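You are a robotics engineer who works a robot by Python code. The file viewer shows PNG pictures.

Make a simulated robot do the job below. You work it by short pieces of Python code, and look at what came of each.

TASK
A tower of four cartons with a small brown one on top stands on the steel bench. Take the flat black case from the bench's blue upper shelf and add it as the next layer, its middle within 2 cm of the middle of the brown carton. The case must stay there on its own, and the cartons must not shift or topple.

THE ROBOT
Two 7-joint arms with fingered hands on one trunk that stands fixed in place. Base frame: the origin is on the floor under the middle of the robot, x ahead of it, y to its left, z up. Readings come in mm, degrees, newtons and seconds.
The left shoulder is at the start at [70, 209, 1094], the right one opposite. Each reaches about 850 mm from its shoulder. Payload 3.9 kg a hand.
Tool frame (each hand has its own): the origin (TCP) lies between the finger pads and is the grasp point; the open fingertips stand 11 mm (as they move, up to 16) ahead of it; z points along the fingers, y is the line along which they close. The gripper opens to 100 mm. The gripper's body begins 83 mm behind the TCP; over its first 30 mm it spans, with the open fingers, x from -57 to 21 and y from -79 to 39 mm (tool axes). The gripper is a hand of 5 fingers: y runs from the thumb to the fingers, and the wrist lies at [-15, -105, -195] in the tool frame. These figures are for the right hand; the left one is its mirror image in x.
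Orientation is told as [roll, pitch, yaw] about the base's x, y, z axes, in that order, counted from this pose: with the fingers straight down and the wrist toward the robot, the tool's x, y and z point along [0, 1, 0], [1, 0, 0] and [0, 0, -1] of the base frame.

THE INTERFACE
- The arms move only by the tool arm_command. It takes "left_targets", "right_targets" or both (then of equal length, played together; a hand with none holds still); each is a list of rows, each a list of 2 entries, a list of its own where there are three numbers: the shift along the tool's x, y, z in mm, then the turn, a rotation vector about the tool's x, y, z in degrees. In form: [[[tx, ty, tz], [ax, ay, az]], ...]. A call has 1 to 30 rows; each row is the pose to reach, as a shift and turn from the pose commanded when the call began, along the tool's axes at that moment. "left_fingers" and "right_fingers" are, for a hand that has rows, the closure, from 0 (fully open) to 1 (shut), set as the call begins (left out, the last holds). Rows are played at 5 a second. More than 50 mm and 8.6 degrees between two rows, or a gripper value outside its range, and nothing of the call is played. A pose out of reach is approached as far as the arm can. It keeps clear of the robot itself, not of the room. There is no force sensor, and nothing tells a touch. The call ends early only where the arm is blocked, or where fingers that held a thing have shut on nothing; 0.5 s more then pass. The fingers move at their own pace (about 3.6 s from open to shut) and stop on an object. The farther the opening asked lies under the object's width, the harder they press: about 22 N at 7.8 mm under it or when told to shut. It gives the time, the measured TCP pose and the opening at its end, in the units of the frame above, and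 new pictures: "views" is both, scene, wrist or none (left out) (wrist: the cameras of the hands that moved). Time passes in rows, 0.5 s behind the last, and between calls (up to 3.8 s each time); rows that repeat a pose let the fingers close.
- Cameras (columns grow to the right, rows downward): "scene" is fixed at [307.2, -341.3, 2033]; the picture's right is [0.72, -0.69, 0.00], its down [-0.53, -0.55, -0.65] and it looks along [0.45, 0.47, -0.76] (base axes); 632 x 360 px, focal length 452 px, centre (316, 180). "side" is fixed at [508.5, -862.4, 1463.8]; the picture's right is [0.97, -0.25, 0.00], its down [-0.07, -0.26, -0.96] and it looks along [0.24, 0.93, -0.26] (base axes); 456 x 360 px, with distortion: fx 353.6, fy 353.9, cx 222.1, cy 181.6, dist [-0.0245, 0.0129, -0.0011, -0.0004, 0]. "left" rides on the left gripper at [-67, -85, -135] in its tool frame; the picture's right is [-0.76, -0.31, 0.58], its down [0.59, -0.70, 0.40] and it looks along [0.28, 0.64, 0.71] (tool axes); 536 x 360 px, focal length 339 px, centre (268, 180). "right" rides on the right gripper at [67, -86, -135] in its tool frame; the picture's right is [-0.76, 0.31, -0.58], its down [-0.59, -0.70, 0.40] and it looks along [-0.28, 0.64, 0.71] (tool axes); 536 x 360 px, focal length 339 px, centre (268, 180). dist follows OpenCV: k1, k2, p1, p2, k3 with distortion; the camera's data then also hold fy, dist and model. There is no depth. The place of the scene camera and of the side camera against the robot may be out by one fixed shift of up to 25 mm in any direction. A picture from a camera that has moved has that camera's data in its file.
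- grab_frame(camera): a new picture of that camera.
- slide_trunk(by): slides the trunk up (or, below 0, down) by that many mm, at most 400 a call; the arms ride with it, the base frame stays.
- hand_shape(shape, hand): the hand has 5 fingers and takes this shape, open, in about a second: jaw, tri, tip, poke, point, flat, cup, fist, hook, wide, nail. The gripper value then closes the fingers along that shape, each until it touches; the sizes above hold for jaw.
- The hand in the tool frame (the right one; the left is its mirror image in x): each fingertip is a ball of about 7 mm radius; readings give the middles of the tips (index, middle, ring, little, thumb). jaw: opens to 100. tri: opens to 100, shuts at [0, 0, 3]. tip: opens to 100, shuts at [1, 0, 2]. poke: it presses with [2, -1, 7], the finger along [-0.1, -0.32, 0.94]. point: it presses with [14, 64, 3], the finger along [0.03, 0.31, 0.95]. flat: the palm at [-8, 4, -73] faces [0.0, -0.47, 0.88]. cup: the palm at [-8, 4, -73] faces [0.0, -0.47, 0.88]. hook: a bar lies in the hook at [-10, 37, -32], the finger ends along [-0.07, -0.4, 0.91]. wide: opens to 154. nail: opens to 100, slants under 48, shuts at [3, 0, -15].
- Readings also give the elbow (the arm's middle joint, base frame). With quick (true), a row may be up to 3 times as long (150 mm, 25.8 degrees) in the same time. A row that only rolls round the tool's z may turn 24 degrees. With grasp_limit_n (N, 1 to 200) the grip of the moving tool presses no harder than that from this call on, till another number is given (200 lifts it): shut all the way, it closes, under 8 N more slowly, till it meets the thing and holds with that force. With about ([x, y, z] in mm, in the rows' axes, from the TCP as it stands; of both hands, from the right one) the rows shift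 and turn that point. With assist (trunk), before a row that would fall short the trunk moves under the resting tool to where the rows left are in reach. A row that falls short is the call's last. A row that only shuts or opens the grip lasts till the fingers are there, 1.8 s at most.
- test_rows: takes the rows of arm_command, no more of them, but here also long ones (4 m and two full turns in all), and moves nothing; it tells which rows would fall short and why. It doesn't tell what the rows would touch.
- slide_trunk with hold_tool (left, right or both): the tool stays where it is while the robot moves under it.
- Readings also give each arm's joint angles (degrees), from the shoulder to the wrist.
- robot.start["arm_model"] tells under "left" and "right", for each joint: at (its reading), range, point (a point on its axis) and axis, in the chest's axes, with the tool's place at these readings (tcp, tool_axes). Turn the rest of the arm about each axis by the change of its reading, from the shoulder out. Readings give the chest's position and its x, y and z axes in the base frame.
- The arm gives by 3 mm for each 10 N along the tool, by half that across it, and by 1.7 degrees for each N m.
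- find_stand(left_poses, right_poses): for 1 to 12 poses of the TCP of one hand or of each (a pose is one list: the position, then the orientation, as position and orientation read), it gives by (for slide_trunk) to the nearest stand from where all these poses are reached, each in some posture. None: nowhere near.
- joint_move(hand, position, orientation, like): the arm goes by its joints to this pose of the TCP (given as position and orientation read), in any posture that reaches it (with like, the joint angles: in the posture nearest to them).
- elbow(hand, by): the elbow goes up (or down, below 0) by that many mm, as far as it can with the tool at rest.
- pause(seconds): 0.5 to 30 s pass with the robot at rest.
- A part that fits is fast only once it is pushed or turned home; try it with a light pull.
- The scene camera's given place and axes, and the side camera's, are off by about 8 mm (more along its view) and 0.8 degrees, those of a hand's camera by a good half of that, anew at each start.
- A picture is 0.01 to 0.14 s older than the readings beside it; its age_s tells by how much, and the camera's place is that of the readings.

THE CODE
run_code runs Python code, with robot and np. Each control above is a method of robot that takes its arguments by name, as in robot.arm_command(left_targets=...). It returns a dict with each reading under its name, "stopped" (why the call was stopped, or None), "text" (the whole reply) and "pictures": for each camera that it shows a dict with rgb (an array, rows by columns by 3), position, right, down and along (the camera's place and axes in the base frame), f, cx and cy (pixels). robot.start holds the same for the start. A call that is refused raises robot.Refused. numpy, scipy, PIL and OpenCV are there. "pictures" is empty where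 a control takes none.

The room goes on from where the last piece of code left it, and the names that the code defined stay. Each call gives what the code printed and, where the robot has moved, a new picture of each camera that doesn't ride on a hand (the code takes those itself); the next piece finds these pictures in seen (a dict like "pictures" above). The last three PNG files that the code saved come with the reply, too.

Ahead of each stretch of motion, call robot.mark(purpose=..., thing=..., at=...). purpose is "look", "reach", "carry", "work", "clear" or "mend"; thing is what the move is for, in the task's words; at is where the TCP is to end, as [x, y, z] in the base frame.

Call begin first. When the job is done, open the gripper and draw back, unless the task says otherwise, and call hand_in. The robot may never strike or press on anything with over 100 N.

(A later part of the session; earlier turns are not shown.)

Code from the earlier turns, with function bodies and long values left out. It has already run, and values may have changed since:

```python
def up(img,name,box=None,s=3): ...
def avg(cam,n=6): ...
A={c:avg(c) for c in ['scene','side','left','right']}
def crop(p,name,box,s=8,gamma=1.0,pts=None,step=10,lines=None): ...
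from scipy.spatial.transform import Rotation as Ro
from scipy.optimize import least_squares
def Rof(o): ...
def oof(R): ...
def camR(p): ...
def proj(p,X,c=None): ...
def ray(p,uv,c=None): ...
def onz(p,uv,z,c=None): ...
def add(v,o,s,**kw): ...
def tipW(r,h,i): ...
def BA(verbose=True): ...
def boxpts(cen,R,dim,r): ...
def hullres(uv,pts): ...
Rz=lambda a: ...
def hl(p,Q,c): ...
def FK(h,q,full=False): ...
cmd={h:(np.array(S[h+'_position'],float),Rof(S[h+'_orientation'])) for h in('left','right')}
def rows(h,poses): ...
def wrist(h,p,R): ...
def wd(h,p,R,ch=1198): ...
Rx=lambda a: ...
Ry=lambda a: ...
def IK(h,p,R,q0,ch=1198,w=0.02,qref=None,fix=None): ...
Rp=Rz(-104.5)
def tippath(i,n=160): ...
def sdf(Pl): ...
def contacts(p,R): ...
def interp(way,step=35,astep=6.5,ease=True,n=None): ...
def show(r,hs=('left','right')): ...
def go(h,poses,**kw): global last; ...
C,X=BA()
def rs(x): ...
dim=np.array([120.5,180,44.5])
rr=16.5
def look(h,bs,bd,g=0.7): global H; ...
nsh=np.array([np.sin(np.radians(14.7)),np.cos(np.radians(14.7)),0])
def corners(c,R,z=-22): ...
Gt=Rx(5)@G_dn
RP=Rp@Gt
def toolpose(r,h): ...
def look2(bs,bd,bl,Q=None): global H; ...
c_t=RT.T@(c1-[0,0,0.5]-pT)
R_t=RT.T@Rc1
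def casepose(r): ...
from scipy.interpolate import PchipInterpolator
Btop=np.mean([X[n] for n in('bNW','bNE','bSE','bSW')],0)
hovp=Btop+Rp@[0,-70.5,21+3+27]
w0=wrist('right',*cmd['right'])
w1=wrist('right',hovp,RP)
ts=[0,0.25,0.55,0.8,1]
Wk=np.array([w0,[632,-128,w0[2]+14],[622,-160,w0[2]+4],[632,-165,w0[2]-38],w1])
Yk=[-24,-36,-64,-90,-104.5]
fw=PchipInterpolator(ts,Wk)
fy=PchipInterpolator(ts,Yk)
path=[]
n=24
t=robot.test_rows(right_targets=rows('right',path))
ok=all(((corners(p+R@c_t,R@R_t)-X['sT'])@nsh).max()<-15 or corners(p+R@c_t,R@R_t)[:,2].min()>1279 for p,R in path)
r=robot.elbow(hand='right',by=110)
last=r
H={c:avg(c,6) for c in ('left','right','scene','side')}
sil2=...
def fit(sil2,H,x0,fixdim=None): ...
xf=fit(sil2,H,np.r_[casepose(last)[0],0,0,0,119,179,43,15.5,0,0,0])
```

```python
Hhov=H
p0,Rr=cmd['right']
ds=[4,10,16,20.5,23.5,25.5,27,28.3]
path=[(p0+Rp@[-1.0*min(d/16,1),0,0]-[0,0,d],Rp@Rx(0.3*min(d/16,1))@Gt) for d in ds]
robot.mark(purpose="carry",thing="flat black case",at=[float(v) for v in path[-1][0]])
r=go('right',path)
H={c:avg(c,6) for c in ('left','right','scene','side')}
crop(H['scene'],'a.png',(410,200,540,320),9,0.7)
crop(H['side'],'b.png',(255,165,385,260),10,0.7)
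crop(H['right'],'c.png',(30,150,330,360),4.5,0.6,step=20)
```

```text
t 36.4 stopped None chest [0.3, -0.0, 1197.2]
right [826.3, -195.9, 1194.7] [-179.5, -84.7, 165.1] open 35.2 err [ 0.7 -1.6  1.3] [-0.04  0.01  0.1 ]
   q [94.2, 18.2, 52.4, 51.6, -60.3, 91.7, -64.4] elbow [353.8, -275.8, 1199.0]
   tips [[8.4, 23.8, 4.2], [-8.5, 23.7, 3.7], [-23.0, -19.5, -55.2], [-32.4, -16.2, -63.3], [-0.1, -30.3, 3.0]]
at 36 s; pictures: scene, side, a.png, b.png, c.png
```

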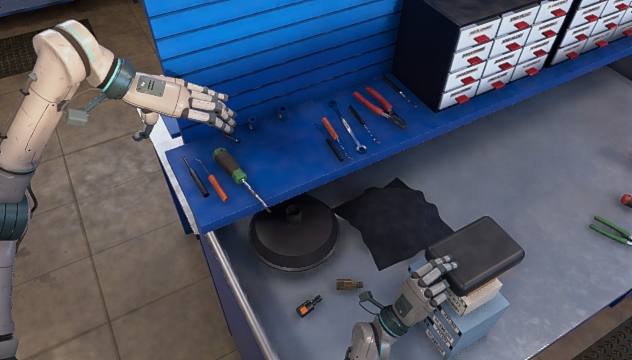

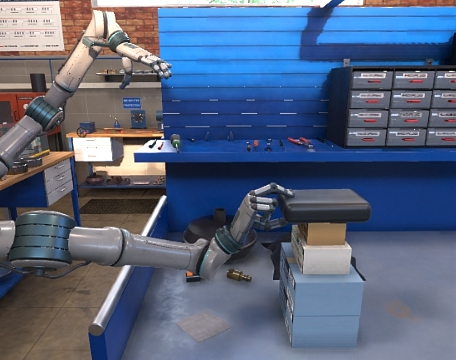

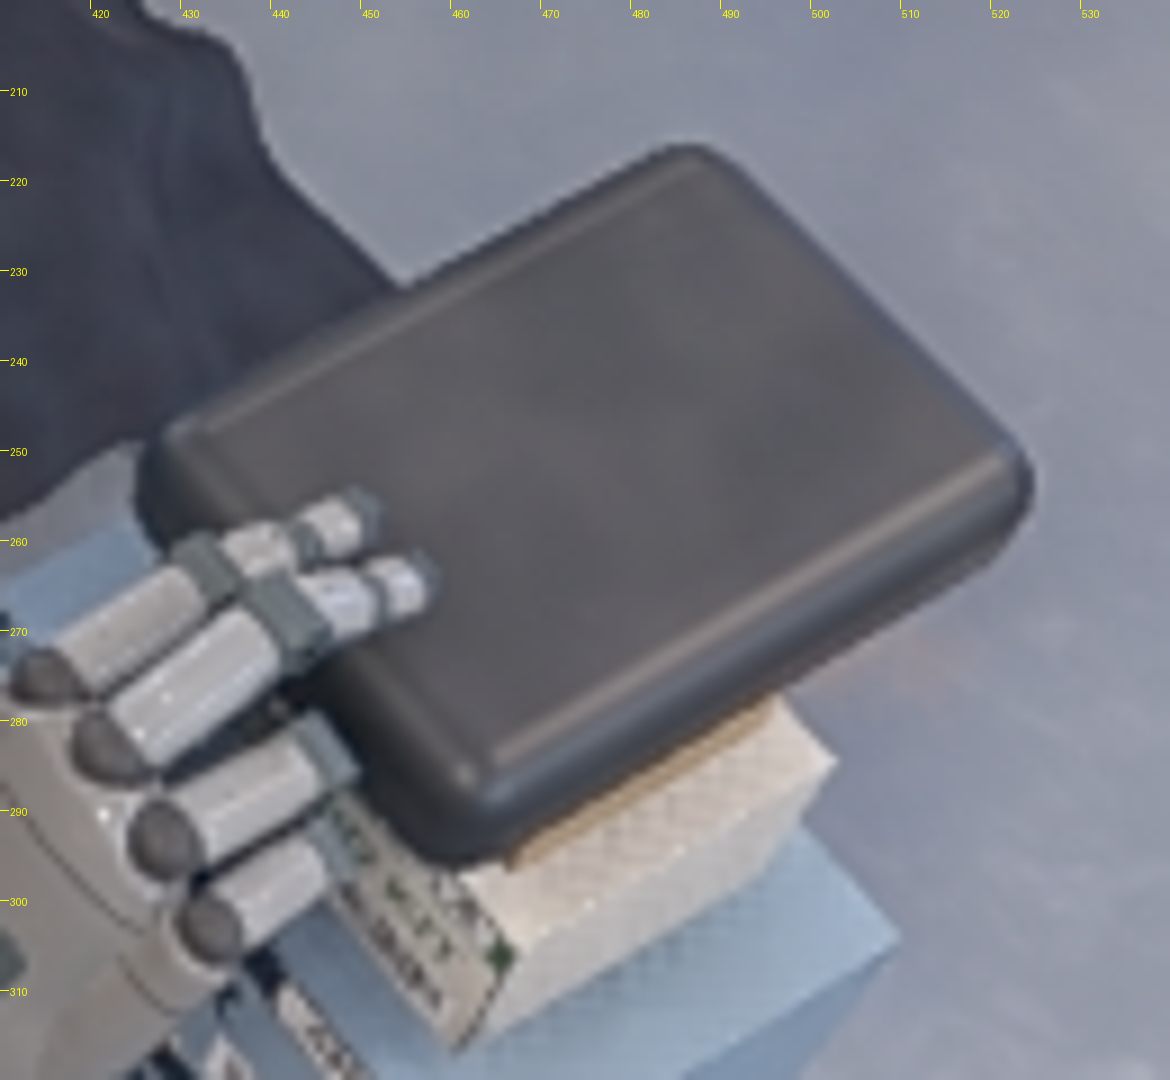

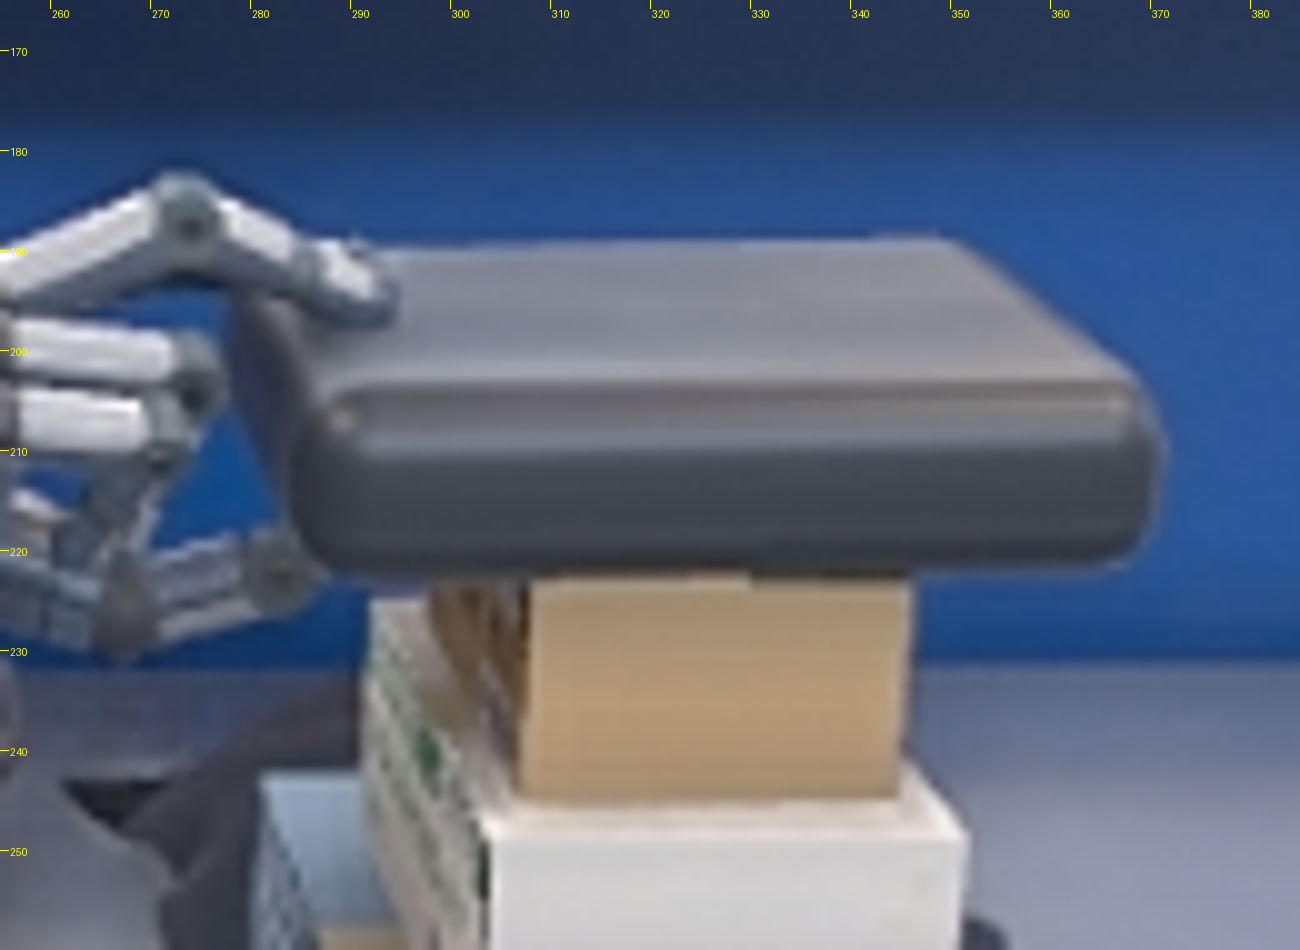

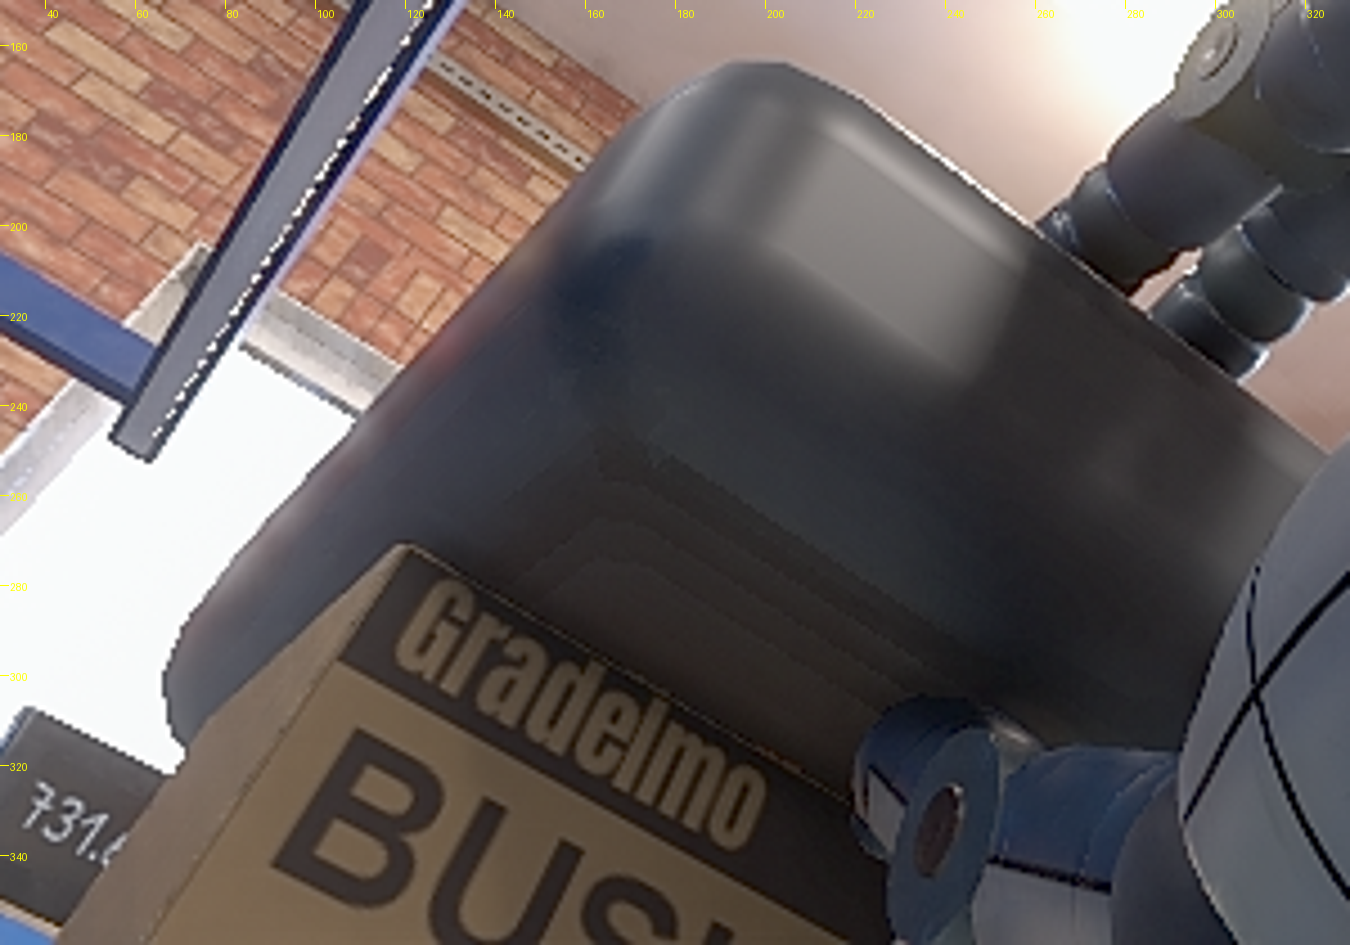

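```python
p0,Rr=cmd['right']
back=p0+Rp@[0,-135,45]
robot.mark(purpose="clear",thing="flat black case",at=[float(v) for v in back])
r=go('right',[cmd['right']],right_fingers=0.22)
H={c:avg(c,3) for c in ('right','scene','side')}
crop(H['side'],'b.png',(240,165,385,260),9,0.7)
crop(H['right'],'c.png',(30,150,330,360),4,0.6,step=20)
```

```text
t 38.6 stopped None chest [0.5, -0.0, 1197.1]
right [827.1, -195.6, 1191.4] [-178.9, -84.6, 164.4] open 78.9 err [ 1.5 -1.3 -2. ] [-0.13 -0.07 -0.  ]
   q [93.8, 17.8, 52.3, 50.9, -60.4, 91.8, -64.1] elbow [350.1, -277.6, 1199.3]
   tips [[9.5, 46.3, 3.0], [-8.5, 46.0, 3.6], [-23.2, -16.0, -39.5], [-33.7, -15.7, -49.0], [0.1, -47.4, 3.2]]
at 39 s; pictures: scene, side, b.png, c.png
```

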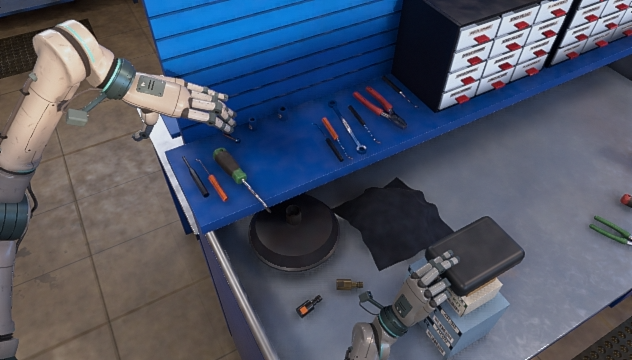

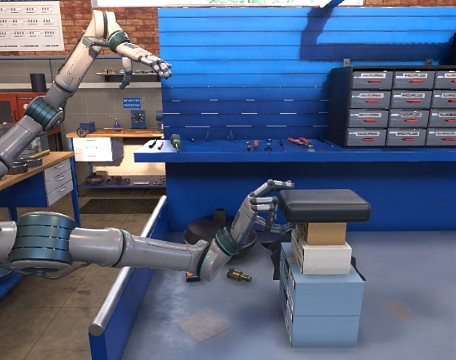

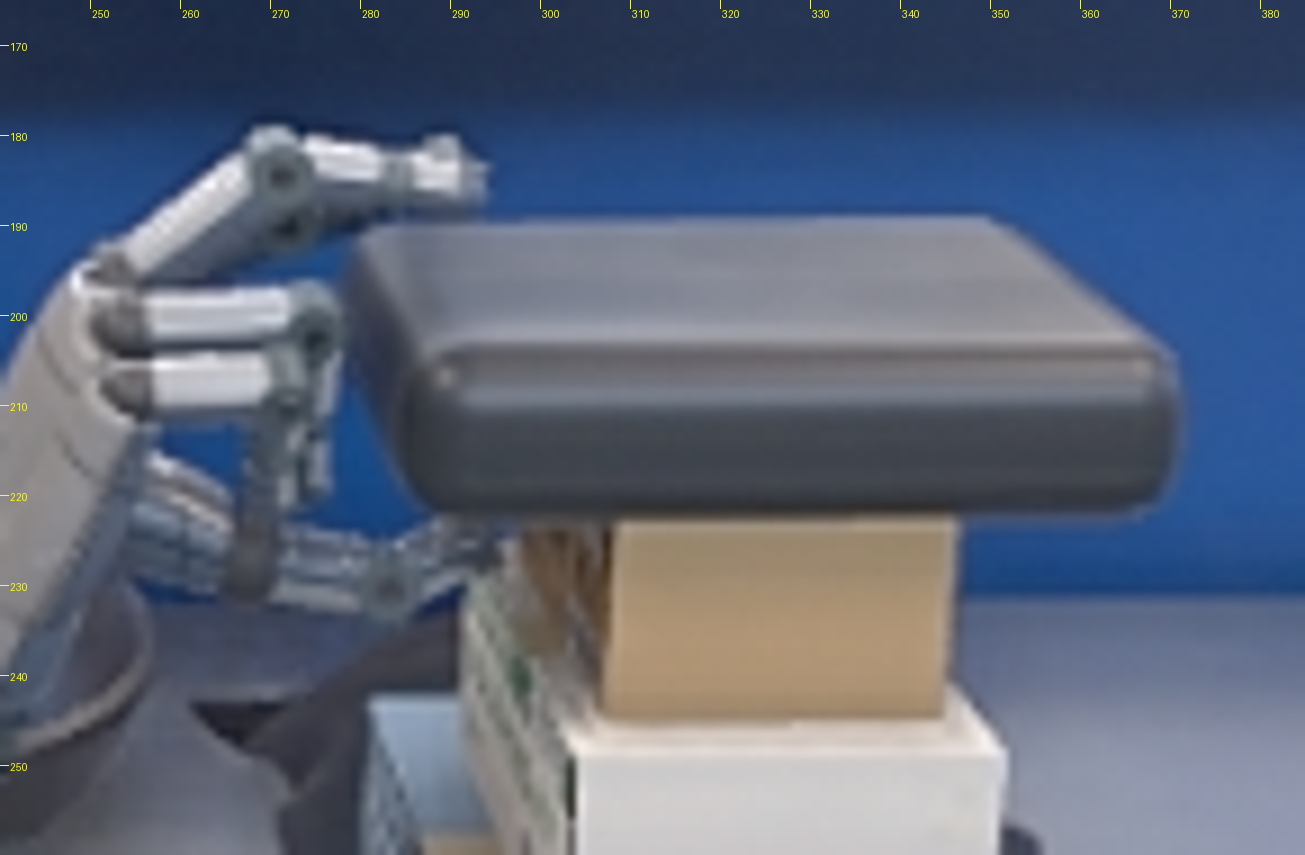

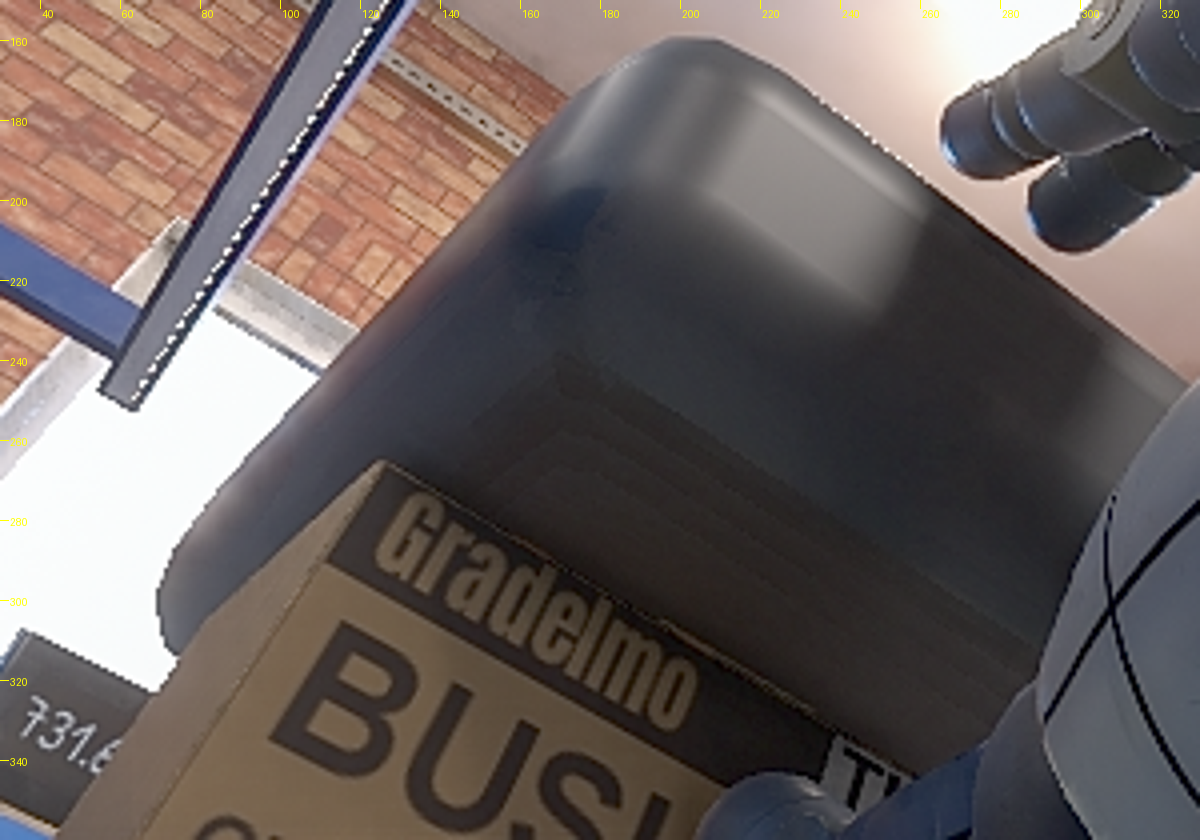

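```python
path=[(p0+Rp@[0,-b,z],Rr) for b,z in [(7,0),(19,0.5),(35,2),(54,6),(74,15),(93,29),(110,45),(123,59),(131,68),(135,72)]]
robot.mark(purpose="clear",thing="flat black case",at=[float(v) for v in path[-1][0]])
t=robot.test_rows(right_targets=rows('right',path)); print(t['text'][:40])
if 'every row is in reach' in t['text']:
    r=go('right',path,right_fingers=0.0)
H={c:avg(c,6) for c in ('left','right','scene','side')}
crop(H['scene'],'a.png',(410,200,540,320),9,0.7)
crop(H['side'],'b.png',(255,165,385,260),10,0.7)
D=np.concatenate([np.abs(H[c]['rgb']-A[c]['rgb']) for c in('scene','side')],1)
up(np.clip(D*3,0,255),'c.png',s=1.5)
```

```text
every row is in reach
right fingertips a
t 40.9 stopped None chest [0.4, -1.2, 1198.3]
right [694.0, -161.4, 1264.9] [-179.5, -84.5, 165.0] open 99.9 err [-0.9 -0.9 -0.5] [-0.1  -0.18 -0.  ]
   q [113.2, 36.0, 51.8, 99.0, -67.4, 112.4, -93.3] elbow [299.4, -357.5, 1278.8]
   tips [[8.6, 55.4, 0.0], [-9.2, 57.3, 3.5], [-23.2, -16.0, -39.5], [-33.7, -15.7, -49.0], [0.2, -57.8, 2.4]]
at 41 s; pictures: scene, side, a.png, b.png, c.png
```

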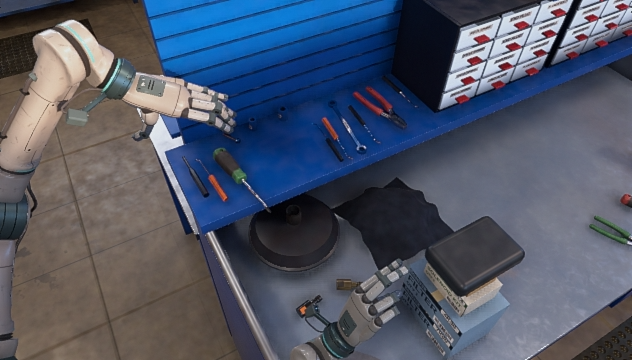

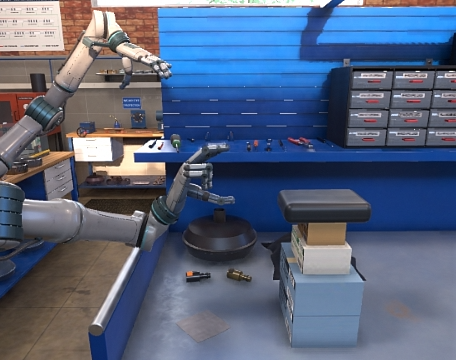

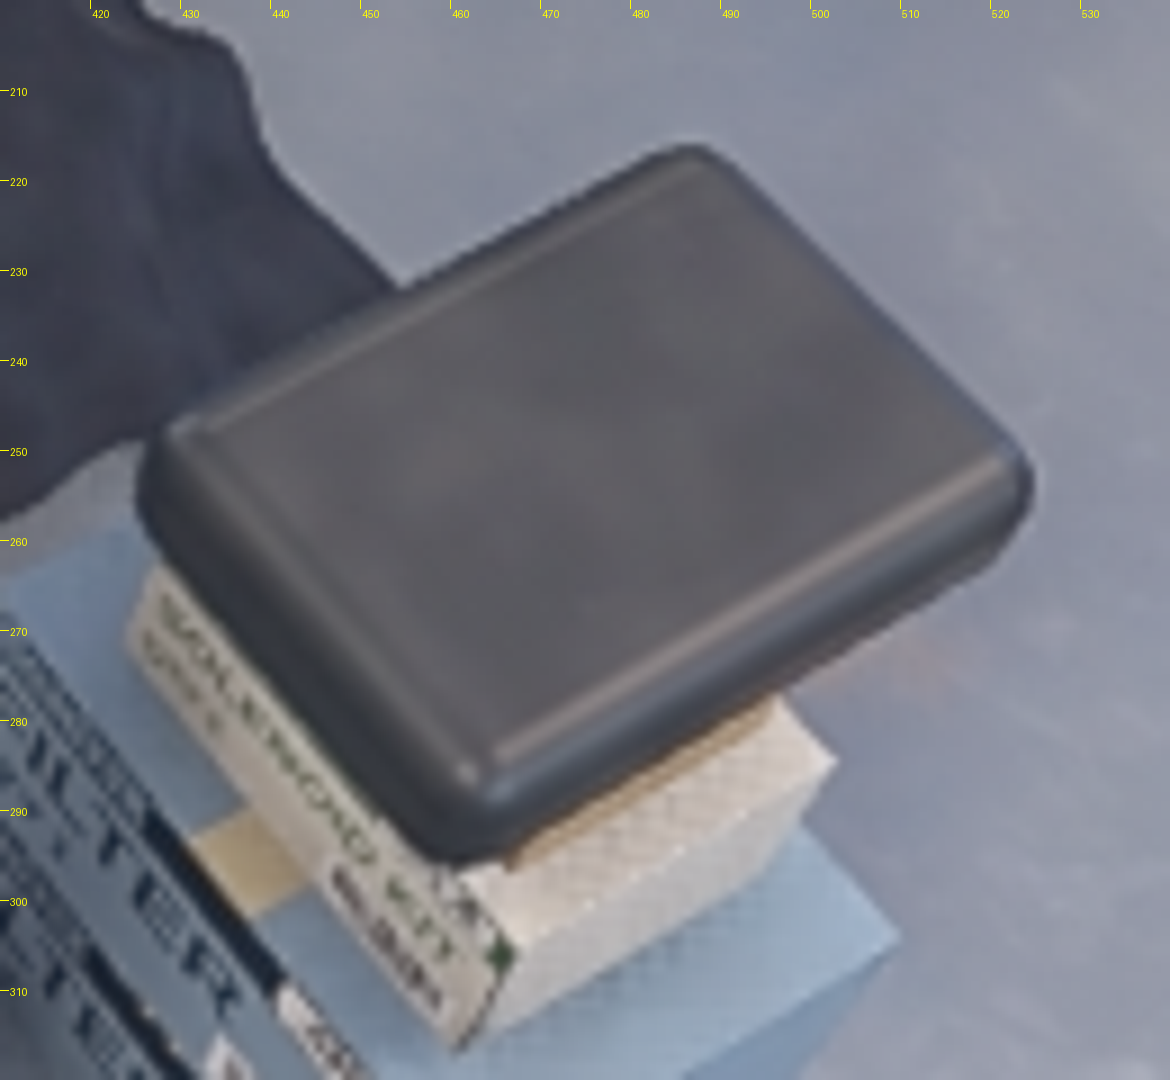

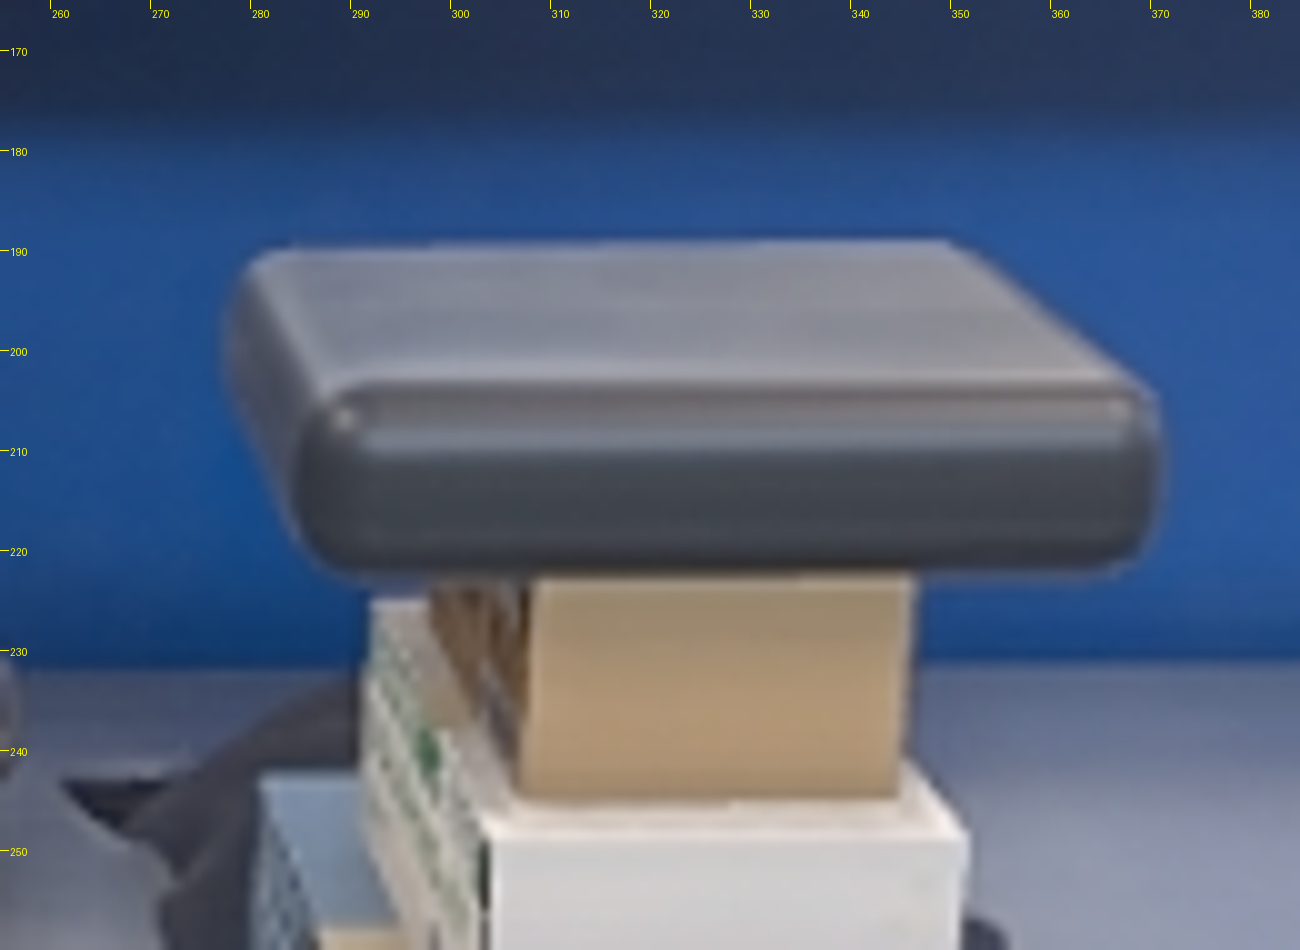

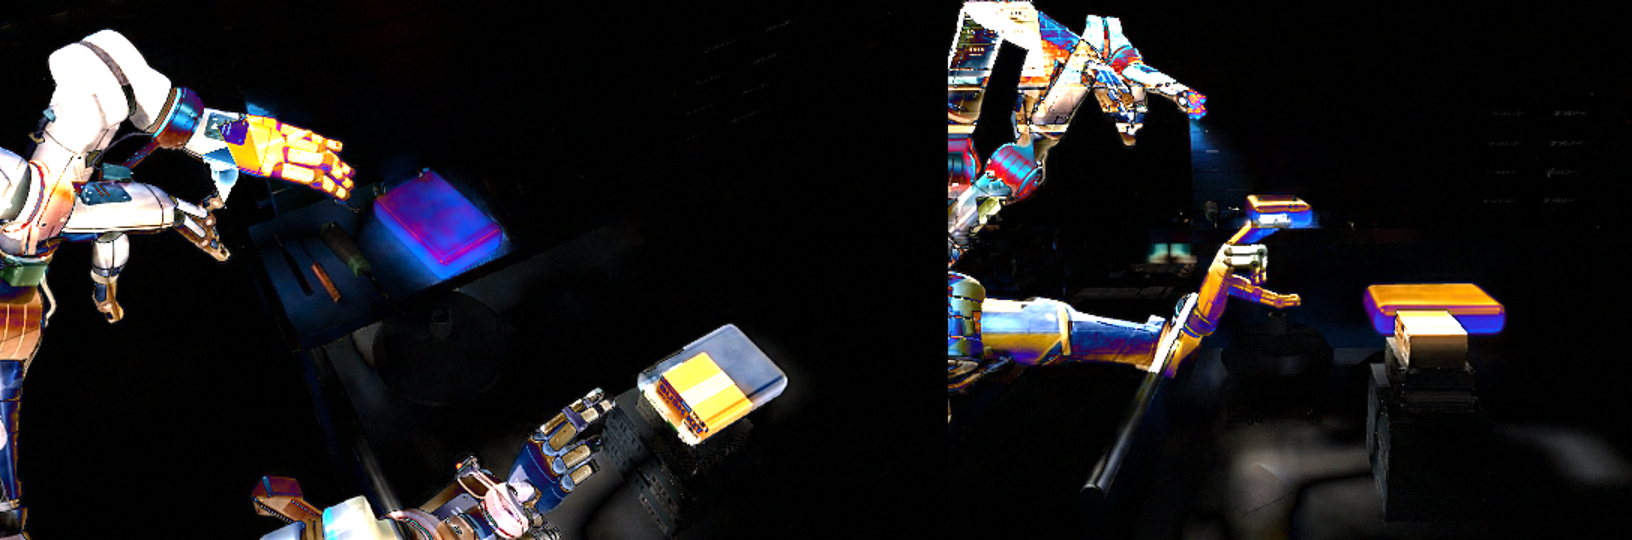

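```python
sil3={'scene':[(410+x/9,200+y/9) for x,y in [(420,279),(540,213),(650,154),(690,143),(730,160),(810,238),(910,333),(1010,430),(1034,480),(1018,530),(985,570),(890,628),(780,692),(650,770),(510,855),(460,870),(420,855),(300,722),(170,570),(136,495),(152,438),(260,365)]],
'side':[(255+x/10,165+y/10) for x,y in [(300,249),(600,244),(930,239),(975,254),(1060,318),(1140,380),(1166,440),(1157,515),(1135,558),(1080,576),(950,577),(420,582),(325,560),(285,505),(245,420),(223,345),(240,275)]]}
xe=fit(sil3,H,xf-np.r_[0,0,25,np.zeros(10)])
```

```text
[ 8.9240e+02 -2.1420e+02  1.1936e+03 -1.0000e-01 -4.0000e-01  7.0000e-01
  1.1890e+02  1.7880e+02  4.4900e+01  1.5800e+01  0.0000e+00  0.0000e+00
  0.0000e+00] rms 0.5 sd [0.3 0.2 0.3 0.2 0.5 0.2 0.6 0.8 0.8 0.8 4.  4.  4. ]
offset from carton (w,l) [ 1.6 -0.9] gap 0.5
at 41 s; pictures: none, as the robot has not moved
```

Request:
hand_in()

```text
Handed in.
```

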